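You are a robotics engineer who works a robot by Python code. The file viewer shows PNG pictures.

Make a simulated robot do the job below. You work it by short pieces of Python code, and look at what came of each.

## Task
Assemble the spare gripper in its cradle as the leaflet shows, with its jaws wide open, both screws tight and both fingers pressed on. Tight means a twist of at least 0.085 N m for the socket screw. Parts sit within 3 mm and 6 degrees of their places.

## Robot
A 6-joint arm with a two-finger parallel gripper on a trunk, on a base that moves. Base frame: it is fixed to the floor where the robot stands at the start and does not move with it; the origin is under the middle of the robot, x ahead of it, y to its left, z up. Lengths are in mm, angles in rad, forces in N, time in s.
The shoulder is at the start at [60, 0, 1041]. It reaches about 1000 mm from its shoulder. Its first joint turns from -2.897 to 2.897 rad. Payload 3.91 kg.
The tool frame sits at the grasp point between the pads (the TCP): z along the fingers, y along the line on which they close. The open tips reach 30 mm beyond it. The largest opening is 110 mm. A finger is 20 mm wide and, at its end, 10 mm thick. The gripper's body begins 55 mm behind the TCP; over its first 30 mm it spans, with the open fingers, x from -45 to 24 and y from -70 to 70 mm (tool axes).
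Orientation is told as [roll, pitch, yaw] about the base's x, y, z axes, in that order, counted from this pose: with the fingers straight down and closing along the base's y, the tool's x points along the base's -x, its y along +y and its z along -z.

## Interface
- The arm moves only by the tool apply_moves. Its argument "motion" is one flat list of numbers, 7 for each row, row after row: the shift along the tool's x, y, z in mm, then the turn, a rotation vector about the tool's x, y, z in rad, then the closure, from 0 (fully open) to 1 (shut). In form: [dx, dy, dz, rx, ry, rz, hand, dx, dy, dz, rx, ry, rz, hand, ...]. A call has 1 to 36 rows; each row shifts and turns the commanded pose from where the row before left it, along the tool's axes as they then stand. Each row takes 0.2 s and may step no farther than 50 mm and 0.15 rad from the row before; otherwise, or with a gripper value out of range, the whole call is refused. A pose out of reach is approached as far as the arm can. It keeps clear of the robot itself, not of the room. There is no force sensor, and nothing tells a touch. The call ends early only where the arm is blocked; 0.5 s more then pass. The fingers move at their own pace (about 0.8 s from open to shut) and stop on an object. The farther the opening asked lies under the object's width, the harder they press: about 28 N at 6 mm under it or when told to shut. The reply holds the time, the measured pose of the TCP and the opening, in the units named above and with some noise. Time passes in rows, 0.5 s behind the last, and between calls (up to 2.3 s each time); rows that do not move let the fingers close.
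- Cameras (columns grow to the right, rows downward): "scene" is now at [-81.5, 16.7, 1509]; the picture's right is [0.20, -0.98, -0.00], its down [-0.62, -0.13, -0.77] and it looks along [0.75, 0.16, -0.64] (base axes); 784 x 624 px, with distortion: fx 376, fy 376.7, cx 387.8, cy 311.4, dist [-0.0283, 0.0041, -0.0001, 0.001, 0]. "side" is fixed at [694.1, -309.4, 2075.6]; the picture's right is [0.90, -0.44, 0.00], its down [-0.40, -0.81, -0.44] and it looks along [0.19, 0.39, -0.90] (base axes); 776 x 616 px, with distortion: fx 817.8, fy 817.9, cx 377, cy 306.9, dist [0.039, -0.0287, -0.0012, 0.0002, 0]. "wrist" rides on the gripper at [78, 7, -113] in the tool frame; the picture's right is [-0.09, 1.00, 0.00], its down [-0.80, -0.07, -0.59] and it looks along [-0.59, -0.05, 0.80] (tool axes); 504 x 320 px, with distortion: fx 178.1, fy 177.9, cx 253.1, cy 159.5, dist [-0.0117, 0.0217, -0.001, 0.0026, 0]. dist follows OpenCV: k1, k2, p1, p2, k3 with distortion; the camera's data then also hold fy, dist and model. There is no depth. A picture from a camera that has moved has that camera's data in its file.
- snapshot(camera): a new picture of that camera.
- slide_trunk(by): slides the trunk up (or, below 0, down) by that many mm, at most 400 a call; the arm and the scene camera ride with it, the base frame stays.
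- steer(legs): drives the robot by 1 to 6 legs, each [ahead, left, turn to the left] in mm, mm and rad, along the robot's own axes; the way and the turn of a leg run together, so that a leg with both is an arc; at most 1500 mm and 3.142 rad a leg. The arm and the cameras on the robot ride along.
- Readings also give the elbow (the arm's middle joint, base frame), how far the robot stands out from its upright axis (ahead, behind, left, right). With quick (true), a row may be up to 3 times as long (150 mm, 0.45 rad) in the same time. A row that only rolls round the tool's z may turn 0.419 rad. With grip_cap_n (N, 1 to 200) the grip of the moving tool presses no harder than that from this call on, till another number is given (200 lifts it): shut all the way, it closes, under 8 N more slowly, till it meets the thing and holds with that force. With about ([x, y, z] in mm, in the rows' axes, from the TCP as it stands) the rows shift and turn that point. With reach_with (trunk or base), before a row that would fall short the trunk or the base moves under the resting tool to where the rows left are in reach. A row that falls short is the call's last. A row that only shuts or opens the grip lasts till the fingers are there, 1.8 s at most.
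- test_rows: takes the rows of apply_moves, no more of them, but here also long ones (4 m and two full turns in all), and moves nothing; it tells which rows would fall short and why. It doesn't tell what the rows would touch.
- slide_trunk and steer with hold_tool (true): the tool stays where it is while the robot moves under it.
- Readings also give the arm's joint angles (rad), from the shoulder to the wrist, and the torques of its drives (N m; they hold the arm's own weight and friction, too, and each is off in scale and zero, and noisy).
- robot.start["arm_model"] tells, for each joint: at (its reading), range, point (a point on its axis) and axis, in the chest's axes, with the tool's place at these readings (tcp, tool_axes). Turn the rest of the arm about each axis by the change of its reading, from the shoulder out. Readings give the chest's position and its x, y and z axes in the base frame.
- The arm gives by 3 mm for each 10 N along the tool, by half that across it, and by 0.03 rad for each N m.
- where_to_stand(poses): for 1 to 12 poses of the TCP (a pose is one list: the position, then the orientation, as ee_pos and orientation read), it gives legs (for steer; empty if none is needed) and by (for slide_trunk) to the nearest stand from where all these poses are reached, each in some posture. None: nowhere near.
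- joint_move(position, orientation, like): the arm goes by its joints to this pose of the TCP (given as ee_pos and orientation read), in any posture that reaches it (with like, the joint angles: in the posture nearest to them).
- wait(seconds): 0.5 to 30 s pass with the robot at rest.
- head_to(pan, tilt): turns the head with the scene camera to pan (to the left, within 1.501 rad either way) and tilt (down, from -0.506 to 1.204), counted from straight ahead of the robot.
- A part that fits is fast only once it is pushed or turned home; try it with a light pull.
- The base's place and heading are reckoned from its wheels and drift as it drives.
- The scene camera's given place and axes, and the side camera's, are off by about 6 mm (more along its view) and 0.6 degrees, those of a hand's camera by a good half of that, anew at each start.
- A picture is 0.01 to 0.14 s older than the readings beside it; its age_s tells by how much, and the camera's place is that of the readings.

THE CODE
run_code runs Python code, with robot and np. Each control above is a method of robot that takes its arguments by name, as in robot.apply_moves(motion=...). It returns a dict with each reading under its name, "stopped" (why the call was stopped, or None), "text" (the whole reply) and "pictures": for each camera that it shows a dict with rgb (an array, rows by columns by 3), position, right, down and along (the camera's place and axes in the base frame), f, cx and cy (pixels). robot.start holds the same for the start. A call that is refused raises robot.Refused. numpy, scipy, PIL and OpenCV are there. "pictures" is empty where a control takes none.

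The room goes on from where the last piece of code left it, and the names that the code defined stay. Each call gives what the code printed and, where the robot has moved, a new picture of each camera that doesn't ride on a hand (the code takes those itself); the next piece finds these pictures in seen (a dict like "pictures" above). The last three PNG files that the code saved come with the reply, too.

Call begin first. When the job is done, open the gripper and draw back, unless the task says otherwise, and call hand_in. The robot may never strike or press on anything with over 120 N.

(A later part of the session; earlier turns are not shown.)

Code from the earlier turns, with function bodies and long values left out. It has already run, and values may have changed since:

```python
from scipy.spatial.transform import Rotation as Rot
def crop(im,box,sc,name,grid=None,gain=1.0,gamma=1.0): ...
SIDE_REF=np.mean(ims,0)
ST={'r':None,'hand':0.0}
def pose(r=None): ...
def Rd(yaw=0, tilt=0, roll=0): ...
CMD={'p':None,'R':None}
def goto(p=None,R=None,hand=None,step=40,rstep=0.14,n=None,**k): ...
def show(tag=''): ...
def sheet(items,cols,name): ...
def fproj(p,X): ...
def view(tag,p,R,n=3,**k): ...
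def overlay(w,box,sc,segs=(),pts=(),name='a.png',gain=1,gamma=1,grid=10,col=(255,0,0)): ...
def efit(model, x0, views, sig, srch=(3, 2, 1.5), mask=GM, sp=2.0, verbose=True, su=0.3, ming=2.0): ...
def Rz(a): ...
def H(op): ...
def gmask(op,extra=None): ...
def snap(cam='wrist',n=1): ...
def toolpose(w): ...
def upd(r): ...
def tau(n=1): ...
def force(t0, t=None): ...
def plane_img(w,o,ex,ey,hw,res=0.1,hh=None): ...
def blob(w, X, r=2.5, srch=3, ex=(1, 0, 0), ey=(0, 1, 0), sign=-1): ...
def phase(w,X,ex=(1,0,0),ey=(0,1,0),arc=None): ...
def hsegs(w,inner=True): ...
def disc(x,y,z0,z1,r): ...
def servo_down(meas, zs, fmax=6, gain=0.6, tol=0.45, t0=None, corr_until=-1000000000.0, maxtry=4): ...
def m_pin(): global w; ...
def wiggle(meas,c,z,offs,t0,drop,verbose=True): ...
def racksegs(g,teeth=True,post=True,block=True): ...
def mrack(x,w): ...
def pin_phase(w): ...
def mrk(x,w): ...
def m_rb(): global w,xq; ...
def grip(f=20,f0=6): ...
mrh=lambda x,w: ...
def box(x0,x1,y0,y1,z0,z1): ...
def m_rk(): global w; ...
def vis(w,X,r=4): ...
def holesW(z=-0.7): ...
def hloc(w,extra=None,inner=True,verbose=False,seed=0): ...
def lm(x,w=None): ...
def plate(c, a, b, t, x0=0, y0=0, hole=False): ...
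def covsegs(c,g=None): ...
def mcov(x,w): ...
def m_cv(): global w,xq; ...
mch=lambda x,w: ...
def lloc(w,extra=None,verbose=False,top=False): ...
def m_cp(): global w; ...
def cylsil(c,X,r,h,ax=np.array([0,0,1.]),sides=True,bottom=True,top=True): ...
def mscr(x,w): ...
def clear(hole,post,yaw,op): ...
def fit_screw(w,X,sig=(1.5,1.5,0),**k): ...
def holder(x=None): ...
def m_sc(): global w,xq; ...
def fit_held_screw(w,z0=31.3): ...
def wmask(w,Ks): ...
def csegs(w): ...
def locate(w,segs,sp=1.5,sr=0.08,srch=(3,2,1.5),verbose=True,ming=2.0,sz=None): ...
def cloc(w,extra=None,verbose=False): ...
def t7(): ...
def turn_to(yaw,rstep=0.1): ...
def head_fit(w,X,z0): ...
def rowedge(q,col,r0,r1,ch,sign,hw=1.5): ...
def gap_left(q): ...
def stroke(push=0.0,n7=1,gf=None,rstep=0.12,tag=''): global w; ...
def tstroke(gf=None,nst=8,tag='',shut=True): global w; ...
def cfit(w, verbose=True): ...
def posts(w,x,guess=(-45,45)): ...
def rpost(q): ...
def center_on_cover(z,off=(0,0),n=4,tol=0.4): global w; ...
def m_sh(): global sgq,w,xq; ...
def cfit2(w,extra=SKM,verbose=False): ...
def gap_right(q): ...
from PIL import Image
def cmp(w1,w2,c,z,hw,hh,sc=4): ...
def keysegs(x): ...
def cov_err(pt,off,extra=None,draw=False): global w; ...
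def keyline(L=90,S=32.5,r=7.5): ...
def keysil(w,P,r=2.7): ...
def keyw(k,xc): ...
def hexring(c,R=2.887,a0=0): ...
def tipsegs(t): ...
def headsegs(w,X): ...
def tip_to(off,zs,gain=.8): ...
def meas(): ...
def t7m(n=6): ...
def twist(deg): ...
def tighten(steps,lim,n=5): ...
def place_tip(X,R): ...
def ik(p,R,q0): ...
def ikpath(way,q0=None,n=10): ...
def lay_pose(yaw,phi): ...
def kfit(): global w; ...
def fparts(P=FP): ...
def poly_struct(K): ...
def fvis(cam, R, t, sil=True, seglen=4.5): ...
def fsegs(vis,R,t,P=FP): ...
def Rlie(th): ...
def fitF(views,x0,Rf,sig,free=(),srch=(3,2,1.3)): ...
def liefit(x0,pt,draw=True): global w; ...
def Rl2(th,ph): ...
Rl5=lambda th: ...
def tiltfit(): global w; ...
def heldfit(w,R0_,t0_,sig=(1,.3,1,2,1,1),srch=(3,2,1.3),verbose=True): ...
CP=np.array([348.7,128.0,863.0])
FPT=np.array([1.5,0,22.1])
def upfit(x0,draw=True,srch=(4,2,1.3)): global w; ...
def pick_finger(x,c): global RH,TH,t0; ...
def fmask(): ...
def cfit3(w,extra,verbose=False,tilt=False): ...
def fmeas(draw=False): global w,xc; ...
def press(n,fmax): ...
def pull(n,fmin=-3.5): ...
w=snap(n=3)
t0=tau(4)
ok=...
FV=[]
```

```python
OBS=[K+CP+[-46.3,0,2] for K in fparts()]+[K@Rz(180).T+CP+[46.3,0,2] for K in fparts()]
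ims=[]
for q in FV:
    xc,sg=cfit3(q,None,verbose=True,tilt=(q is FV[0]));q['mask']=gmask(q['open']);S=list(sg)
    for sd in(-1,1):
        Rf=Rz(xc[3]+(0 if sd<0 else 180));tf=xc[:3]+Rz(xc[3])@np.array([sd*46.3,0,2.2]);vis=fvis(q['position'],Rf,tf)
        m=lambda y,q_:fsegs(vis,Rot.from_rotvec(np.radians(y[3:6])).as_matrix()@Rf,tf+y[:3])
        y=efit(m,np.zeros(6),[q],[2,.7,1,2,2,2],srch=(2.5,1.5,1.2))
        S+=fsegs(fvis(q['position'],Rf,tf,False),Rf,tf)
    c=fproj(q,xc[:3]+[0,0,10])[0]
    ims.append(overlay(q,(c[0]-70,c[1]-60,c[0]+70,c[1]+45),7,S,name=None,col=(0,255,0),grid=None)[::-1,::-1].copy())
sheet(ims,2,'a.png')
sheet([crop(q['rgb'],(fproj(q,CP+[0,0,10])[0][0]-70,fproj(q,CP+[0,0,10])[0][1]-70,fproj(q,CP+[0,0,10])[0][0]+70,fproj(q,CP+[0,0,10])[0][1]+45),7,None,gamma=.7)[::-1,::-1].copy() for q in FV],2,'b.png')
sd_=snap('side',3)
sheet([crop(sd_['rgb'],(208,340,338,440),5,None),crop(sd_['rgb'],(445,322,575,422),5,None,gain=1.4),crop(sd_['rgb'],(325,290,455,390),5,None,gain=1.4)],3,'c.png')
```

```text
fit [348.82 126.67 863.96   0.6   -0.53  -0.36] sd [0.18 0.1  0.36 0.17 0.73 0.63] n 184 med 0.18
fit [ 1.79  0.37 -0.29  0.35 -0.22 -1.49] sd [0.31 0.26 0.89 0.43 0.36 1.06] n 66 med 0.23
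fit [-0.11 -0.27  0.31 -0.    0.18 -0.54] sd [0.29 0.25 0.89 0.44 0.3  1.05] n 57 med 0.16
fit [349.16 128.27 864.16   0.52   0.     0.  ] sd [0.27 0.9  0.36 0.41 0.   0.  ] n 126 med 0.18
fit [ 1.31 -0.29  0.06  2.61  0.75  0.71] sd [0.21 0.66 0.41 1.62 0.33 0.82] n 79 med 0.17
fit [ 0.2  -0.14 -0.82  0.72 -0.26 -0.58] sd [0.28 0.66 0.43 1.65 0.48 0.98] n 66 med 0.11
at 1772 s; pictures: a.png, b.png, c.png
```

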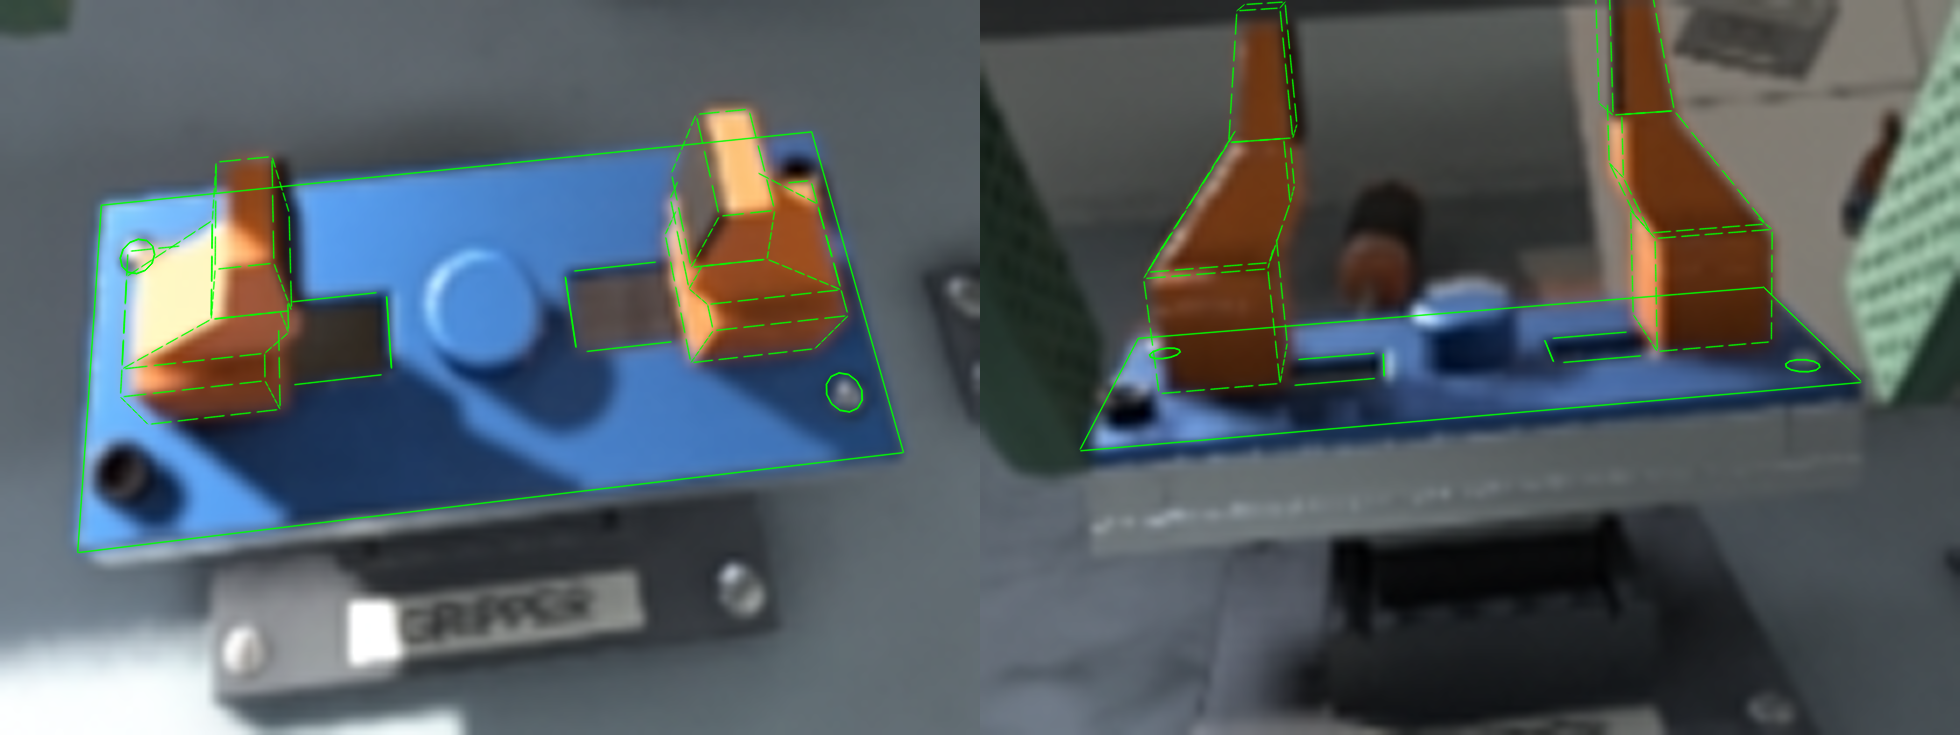

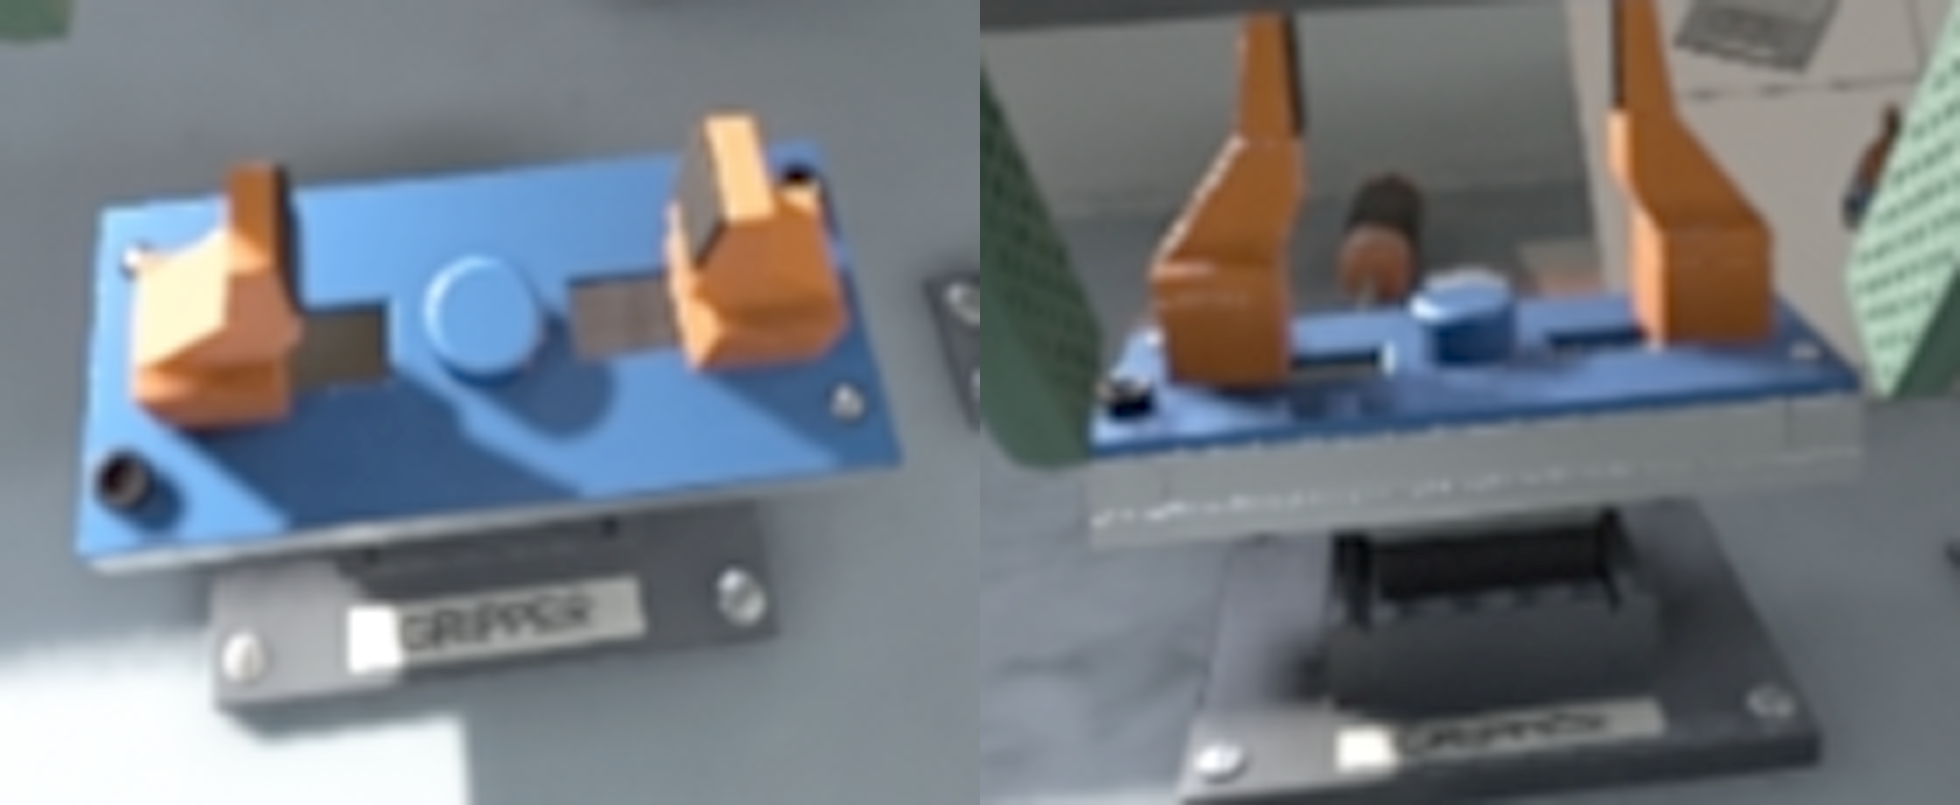

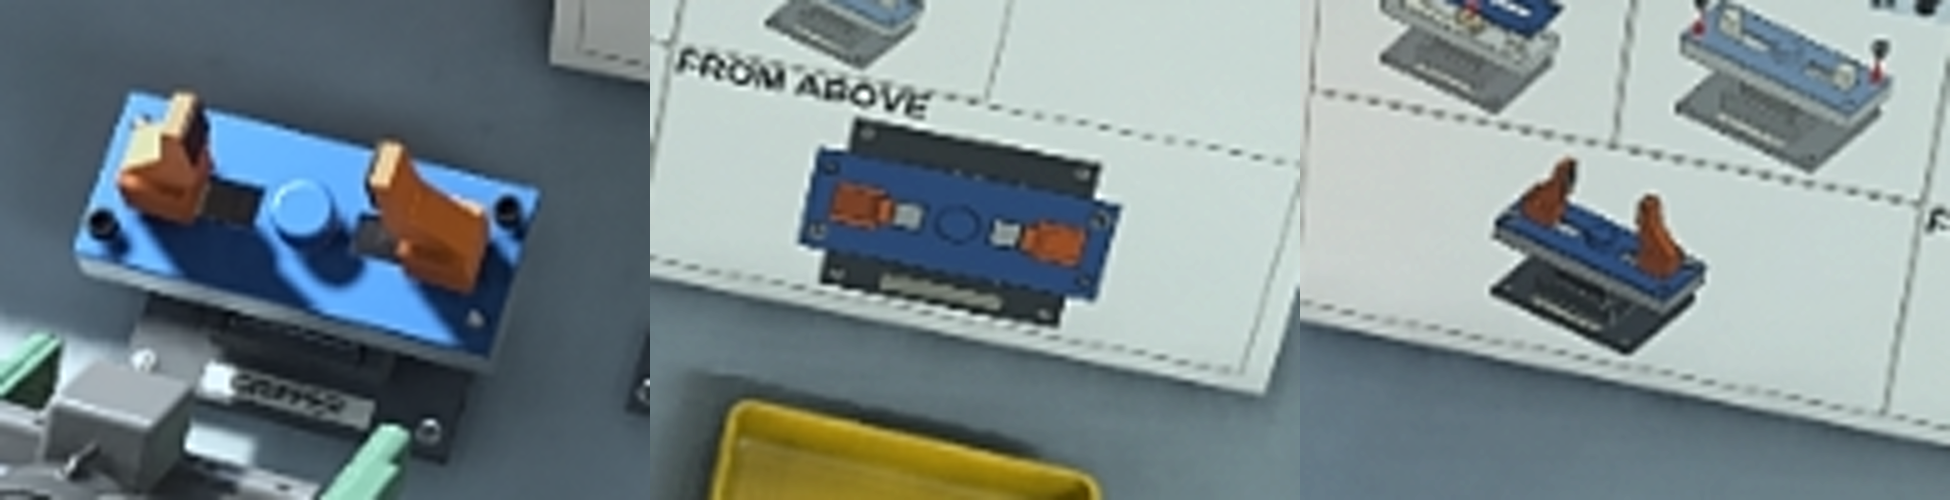

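```python
goto([349,30,1000],Rd(0,20),step=12)
goto([320,110,1010],Rd(45),step=15,hand=H(30))
goto([305.5,123,990],Rd(90.5),step=12)
SD=-1;PX=46.3;OBS=[K@Rz(180).T+CP+[46.3,0,2] for K in fparts()]
def lmeas():
    # left finger: place on the cover, and its grip point in the tool
    global w,xc
    w=snap(n=2);ob=OBS[:];OBS.extend([K+CP+[-45.3,0,2] for K in fparts()]);xc,sg=cfit3(w,None);OBS[:]=ob
    w['mask']=gmask(w['open']);t_=xc[:3]+Rz(xc[3])@np.array([-45.3,0,2.2]);vis=fvis(w['position'],Rz(xc[3]),t_)
    y=efit(lambda y,q:fsegs(vis,Rz(xc[3]),t_+y),np.zeros(3),[w],[2,1,.3],srch=(2.5,1.5,1.2),verbose=False)
    p,R=toolpose(w);return -45.3+y[0],(t_+y+Rz(xc[3])@FPT-p)@R
for z in(965,945,930,922,921):
    fx,c=lmeas();print(round(fx,2),c.round(1))
    d=CMD['R']@np.array([c[0],c[1]+.35,0])*.8;goto([CMD['p'][0]+d[0],CMD['p'][1]+d[1],z],step=5)
fx,c=lmeas();print(round(fx,2),c.round(1))
t0=tau(4);assert abs(c[1]+.35)<1.3 and c[2]>31
goto(hand=H(18));grip(12,5);print(force(t0,tau(2)).round(1))
TH=c+[-1.5,0,22.1];TH[1]=-.35;RH=np.diag([1.,-1,-1])
for k_ in range(8):
    goto(CMD['p']+[-.5,0,0],step=2);f=force(t0,tau(2));print(fmeas().round(2),f.round(1))
    if f[0]>2.5: break
```

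```text
-45.76 [-0.2  0.8 98.5]
-45.53 [ 0.1 -1.1 75.5]
-45.16 [-0.5 -1.2 56.4]
-45.55 [ 0.2 -0.8 40.5]
-44.56 [-0.   0.2 32.1]
-44.27 [-0.2 -0.  31.2]
grip 13.8 13.6
[-0.3  0.  -0.3]
[  1.16  -0.53 -15.55] [-0.   0.7 -0.3]
[  1.14   0.   -15.65] [ 0.1 -0.1 -0.2]
[ -0.51  -0.12 -15.81] [ 1.   0.2 -0.1]
[ -0.48  -0.15 -15.78] [ 1.2  0.1 -0.4]
[ -0.5    0.28 -16.28] [ 2.  -1.1  1.8]
[ -0.56   0.22 -16.  ] [ 2.5  0.1 -0.1]
at 1794 s; pictures: scene, side
```

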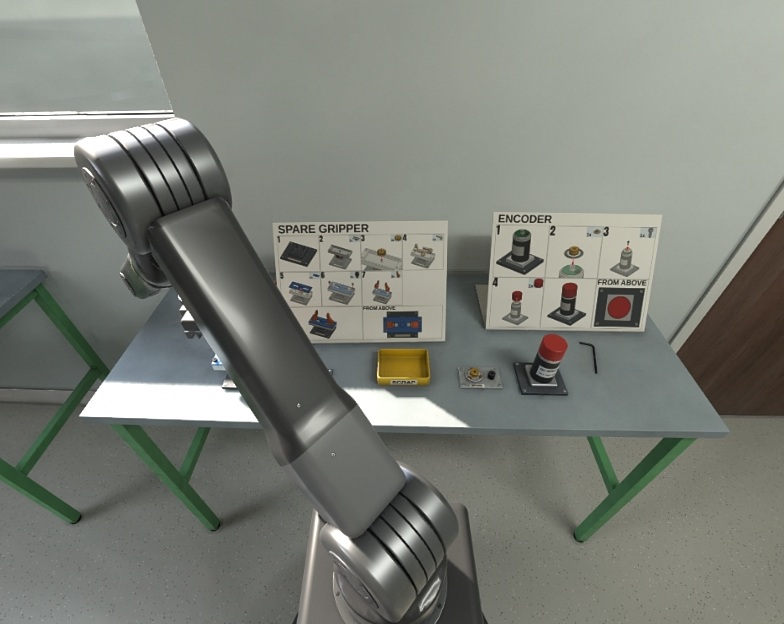

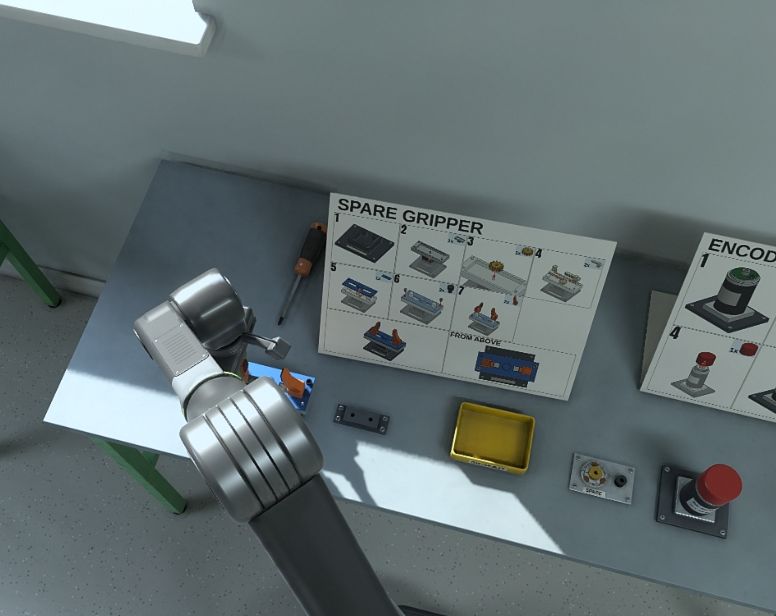

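```python
goto(CMD['p']+[.4,0,0],step=2);z1=CMD['p'][2]
pull(5,-2.8)
goto([CMD['p'][0],CMD['p'][1],z1],step=2);print(fmeas().round(2),force(t0,tau(2)).round(1))
goto(hand=H(32),grip_cap_n=200);goto(CMD['p']+[0,0,66],step=6)
goto([330,140,1000],Rd(45),step=15,hand=H(100))
FV=[view('g0',[349,150,985],Rd(0),step=15,n=5)]
goto([349,40,1000],Rd(0,20),step=15)
FV.append(view('g1',[349,30,925],Rd(0,33),step=12,n=5))
goto([349,30,1000],Rd(0,15),step=12)
OBS=[K+CP+[-46.3,0,2] for K in fparts()]+[K@Rz(180).T+CP+[46.3,0,2] for K in fparts()]
ims=[]
for q in FV:
    xc,sg=cfit3(q,None,verbose=True,tilt=(q is FV[0]));q['mask']=gmask(q['open']);S=list(sg)
    for sd in(-1,1):
        Rf=Rz(xc[3]+(0 if sd<0 else 180));tf=xc[:3]+Rz(xc[3])@np.array([sd*46.3,0,2.2]);vis=fvis(q['position'],Rf,tf)
        m=lambda y,q_:fsegs(vis,Rot.from_rotvec(np.radians(y[3:6])).as_matrix()@Rf,tf+y[:3])
        y=efit(m,np.zeros(6),[q],[2,.7,1,2,2,2],srch=(2.5,1.5,1.2))
        S+=fsegs(fvis(q['position'],Rf,tf,False),Rf,tf)
    c=fproj(q,xc[:3]+[0,0,10])[0]
    ims.append(overlay(q,(c[0]-70,c[1]-60,c[0]+70,c[1]+45),7,S,name=None,col=(0,255,0),grid=None)[::-1,::-1].copy())
sheet(ims,2,'a.png')
```

```text
921.8 e [ -0.54   0.47 -15.51] F [ 1.5 -1.6 -2.2] tcp z 919.3 tilt [-1.4   0.01] cover z 863.2
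922.6 e [ -0.51   0.5  -15.24] F [ 1.2 -1.6 -2.3] tcp z 919.3 tilt [-1.69  0.17] cover z 864.0
923.4 e [ -0.55   0.49 -15.29] F [ 2.7 -0.2 -3.6] tcp z 919.3 tilt [-1.41  0.05] cover z 864.0
[ -0.55   0.48 -15.81] [1.4 0.3 0.7]
g0 cmd [349. 150. 985.] [-0. -0. -0.] err [ 0.2  4.7 -3.1] [-0.23 -0.29 -0.06] open 99.7 q [-0.754, 0.733, 0.0, 1.299, -0.002, 1.114, 0.787] t 1806.8
g1 cmd [349.  30. 925.] [ 0. 33.  0.] err [-1.3  4.8 -1.4] [ 0.17 -0.24 -0.21] open 99.7 q [-1.056, 0.663, 0.0, 2.004, -1.255, 0.536, 2.222] t 1811.8
fit [348.11 127.28 862.7    0.68  -0.6   -0.47] sd [0.19 0.1  0.34 0.17 0.72 0.61] n 194 med 0.17
fit [ 0.6   0.24 -0.03 -0.15 -0.6  -0.56] sd [0.35 0.24 0.9  0.44 0.39 1.12] n 63 med 0.17
fit [ 0.03 -0.21  0.23  0.07  0.31 -0.84] sd [0.28 0.25 0.89 0.43 0.32 1.02] n 55 med 0.15
fit [347.97 128.33 863.2    0.4    0.     0.  ] sd [0.23 0.75 0.39 0.33 0.   0.  ] n 125 med 0.15
fit [-0.51 -0.25 -0.05  1.81  1.11  1.75] sd [0.22 0.65 0.41 1.64 0.36 0.88] n 77 med 0.18
fit [-0.07 -0.22 -0.75  1.07 -0.03 -0.57] sd [0.27 0.65 0.49 1.63 0.47 1.02] n 64 med 0.11
at 1814 s; pictures: scene, side, a.png
```

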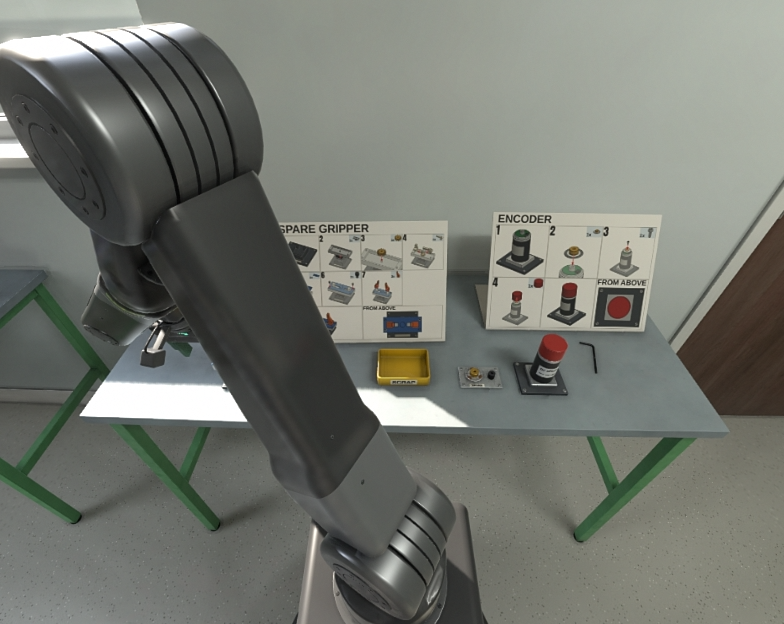

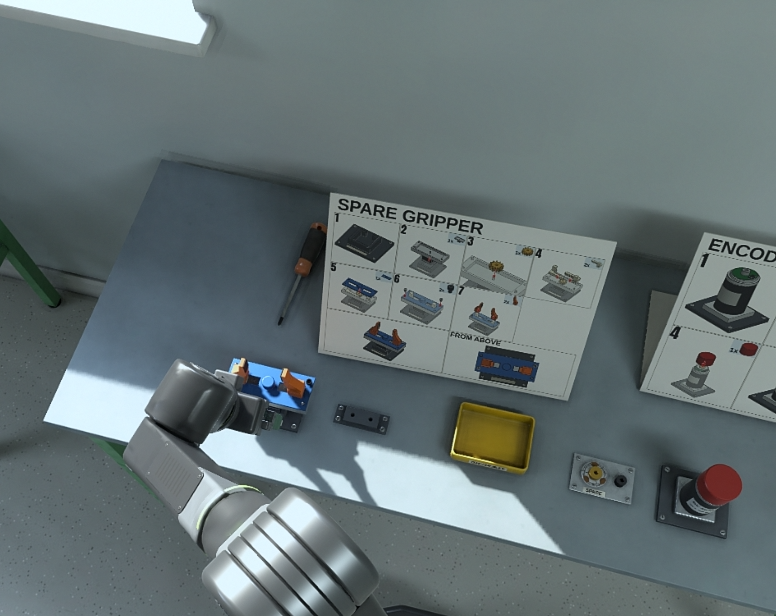

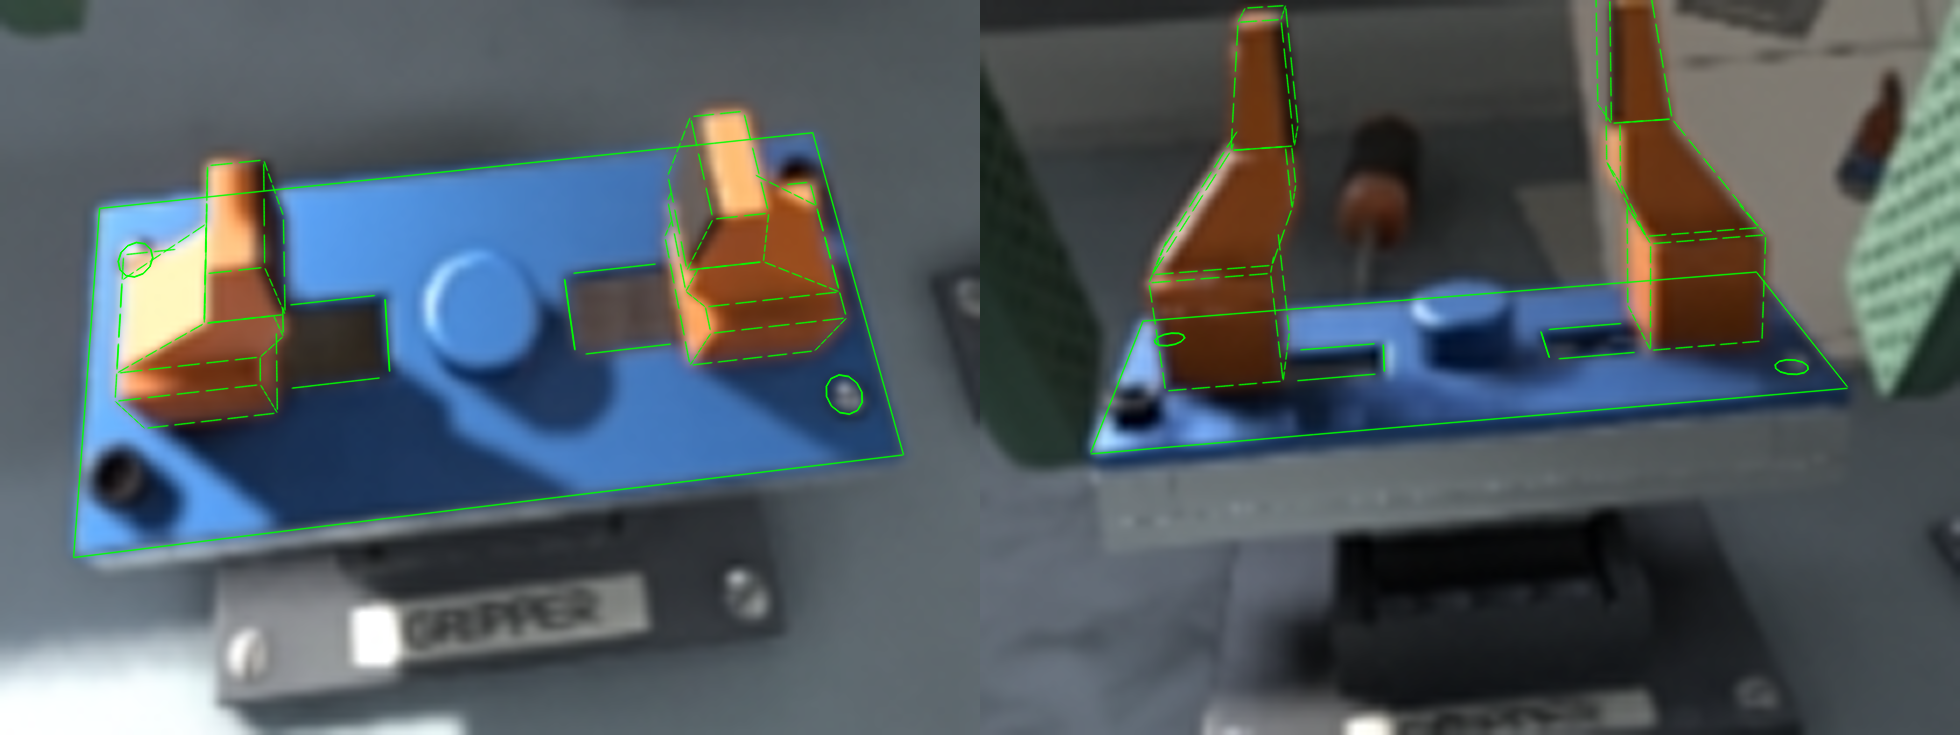

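```python
goto([450,30,1080],Rd(0),step=20,hand=0.0)
goto([640,0,1120],Rd(0),step=25)
upd(robot.wait(seconds=3));show()
s_=snap('side',3);ref=SIDE_REF['rgb'] if isinstance(SIDE_REF,dict) else SIDE_REF
sheet([crop(ref,(120,150,776,580),1.5,None),crop(s_['rgb'],(120,150,776,580),1.5,None)],2,'a.png')
```

```text
cmd [ 640.    0. 1120.] [ 0. -0. -0.] err [-0.7  2.8 -0.9] [0.46 0.12 0.12] open 109.7 q [-0.384, -0.007, 0.0, 1.855, -0.002, 1.285, 0.415] t 1821.3
at 1821 s; pictures: scene, side, a.png
```

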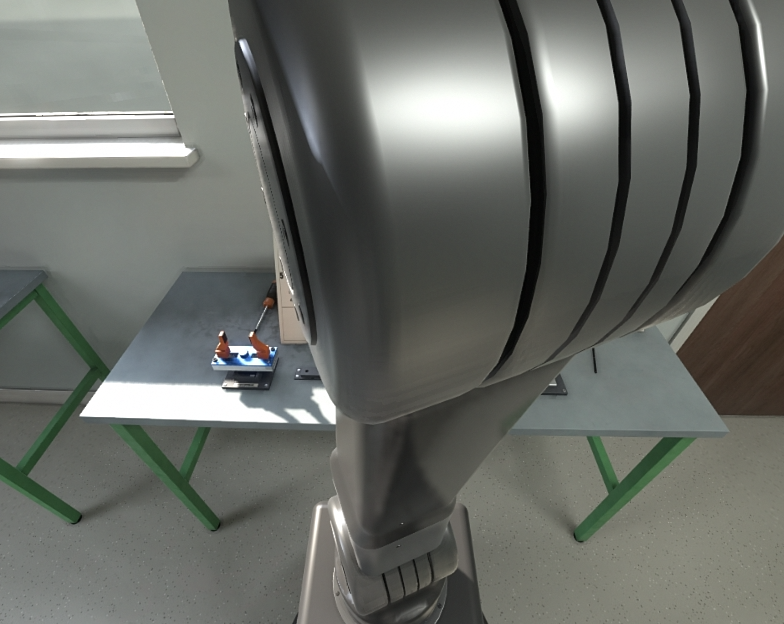

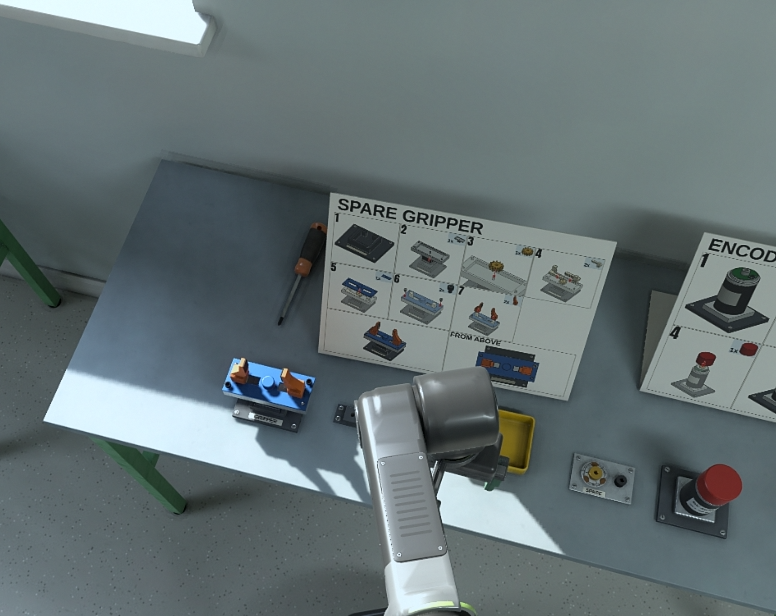

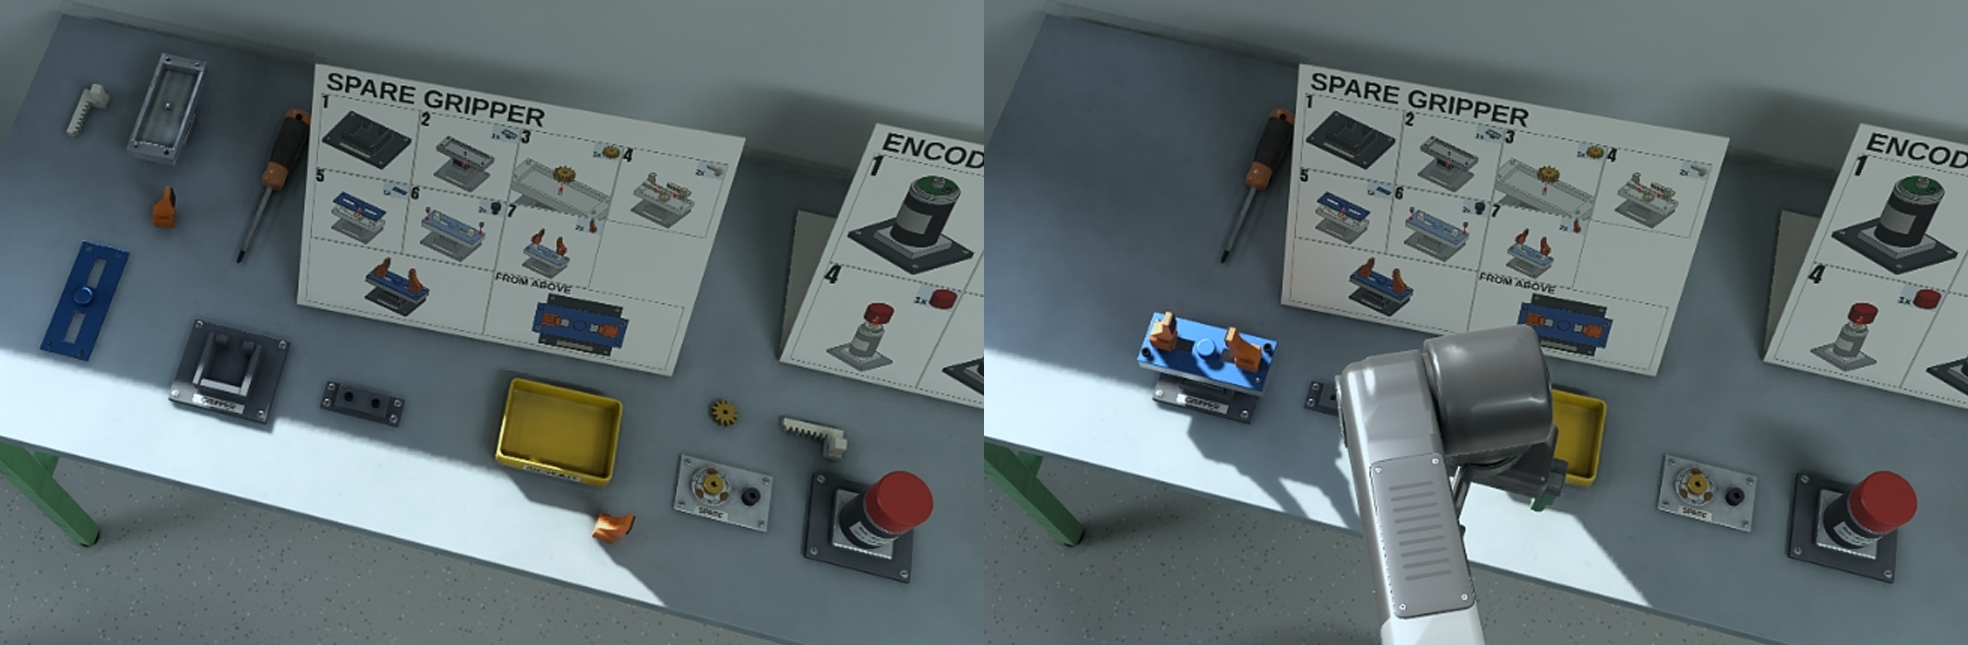

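```python
goto([760,80,1050],Rd(0),step=20);upd(robot.wait(seconds=1));show()
```

```text
cmd [ 760.   80. 1050.] [ 0. -0.  0.] err [-0.4  4.2 -1.4] [0.46 0.12 0.12] open 109.7 q [0.035, 0.274, 0.0, 1.787, 0.002, 1.072, -0.003] t 1825.1
at 1825 s; pictures: scene, side
```

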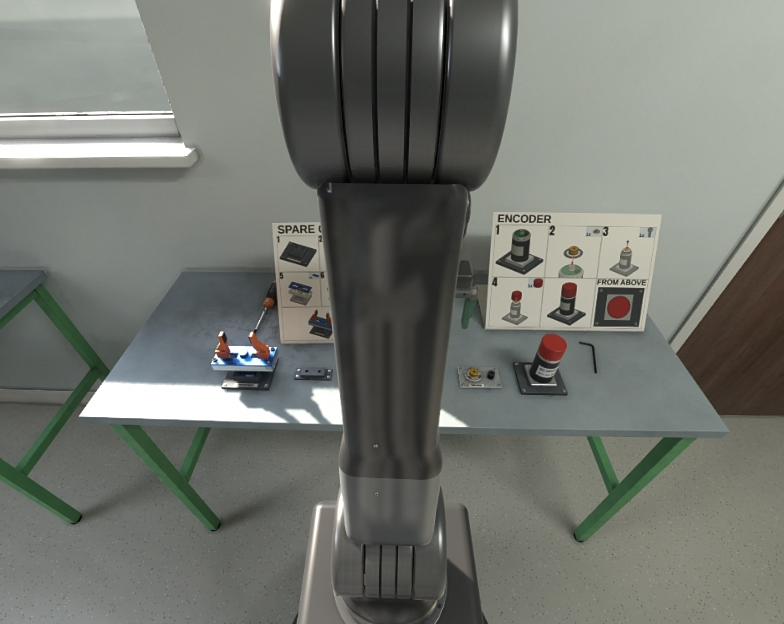

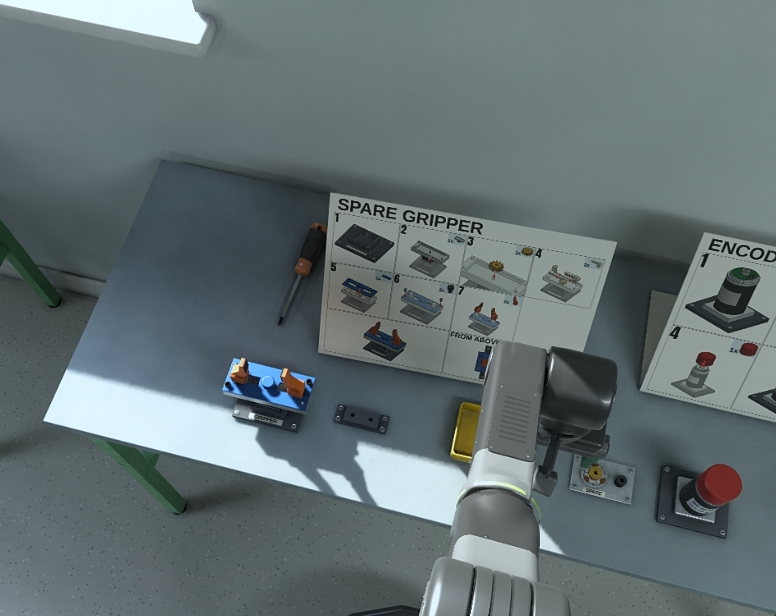

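Request:
hand_in()

```text
Handed in.
```

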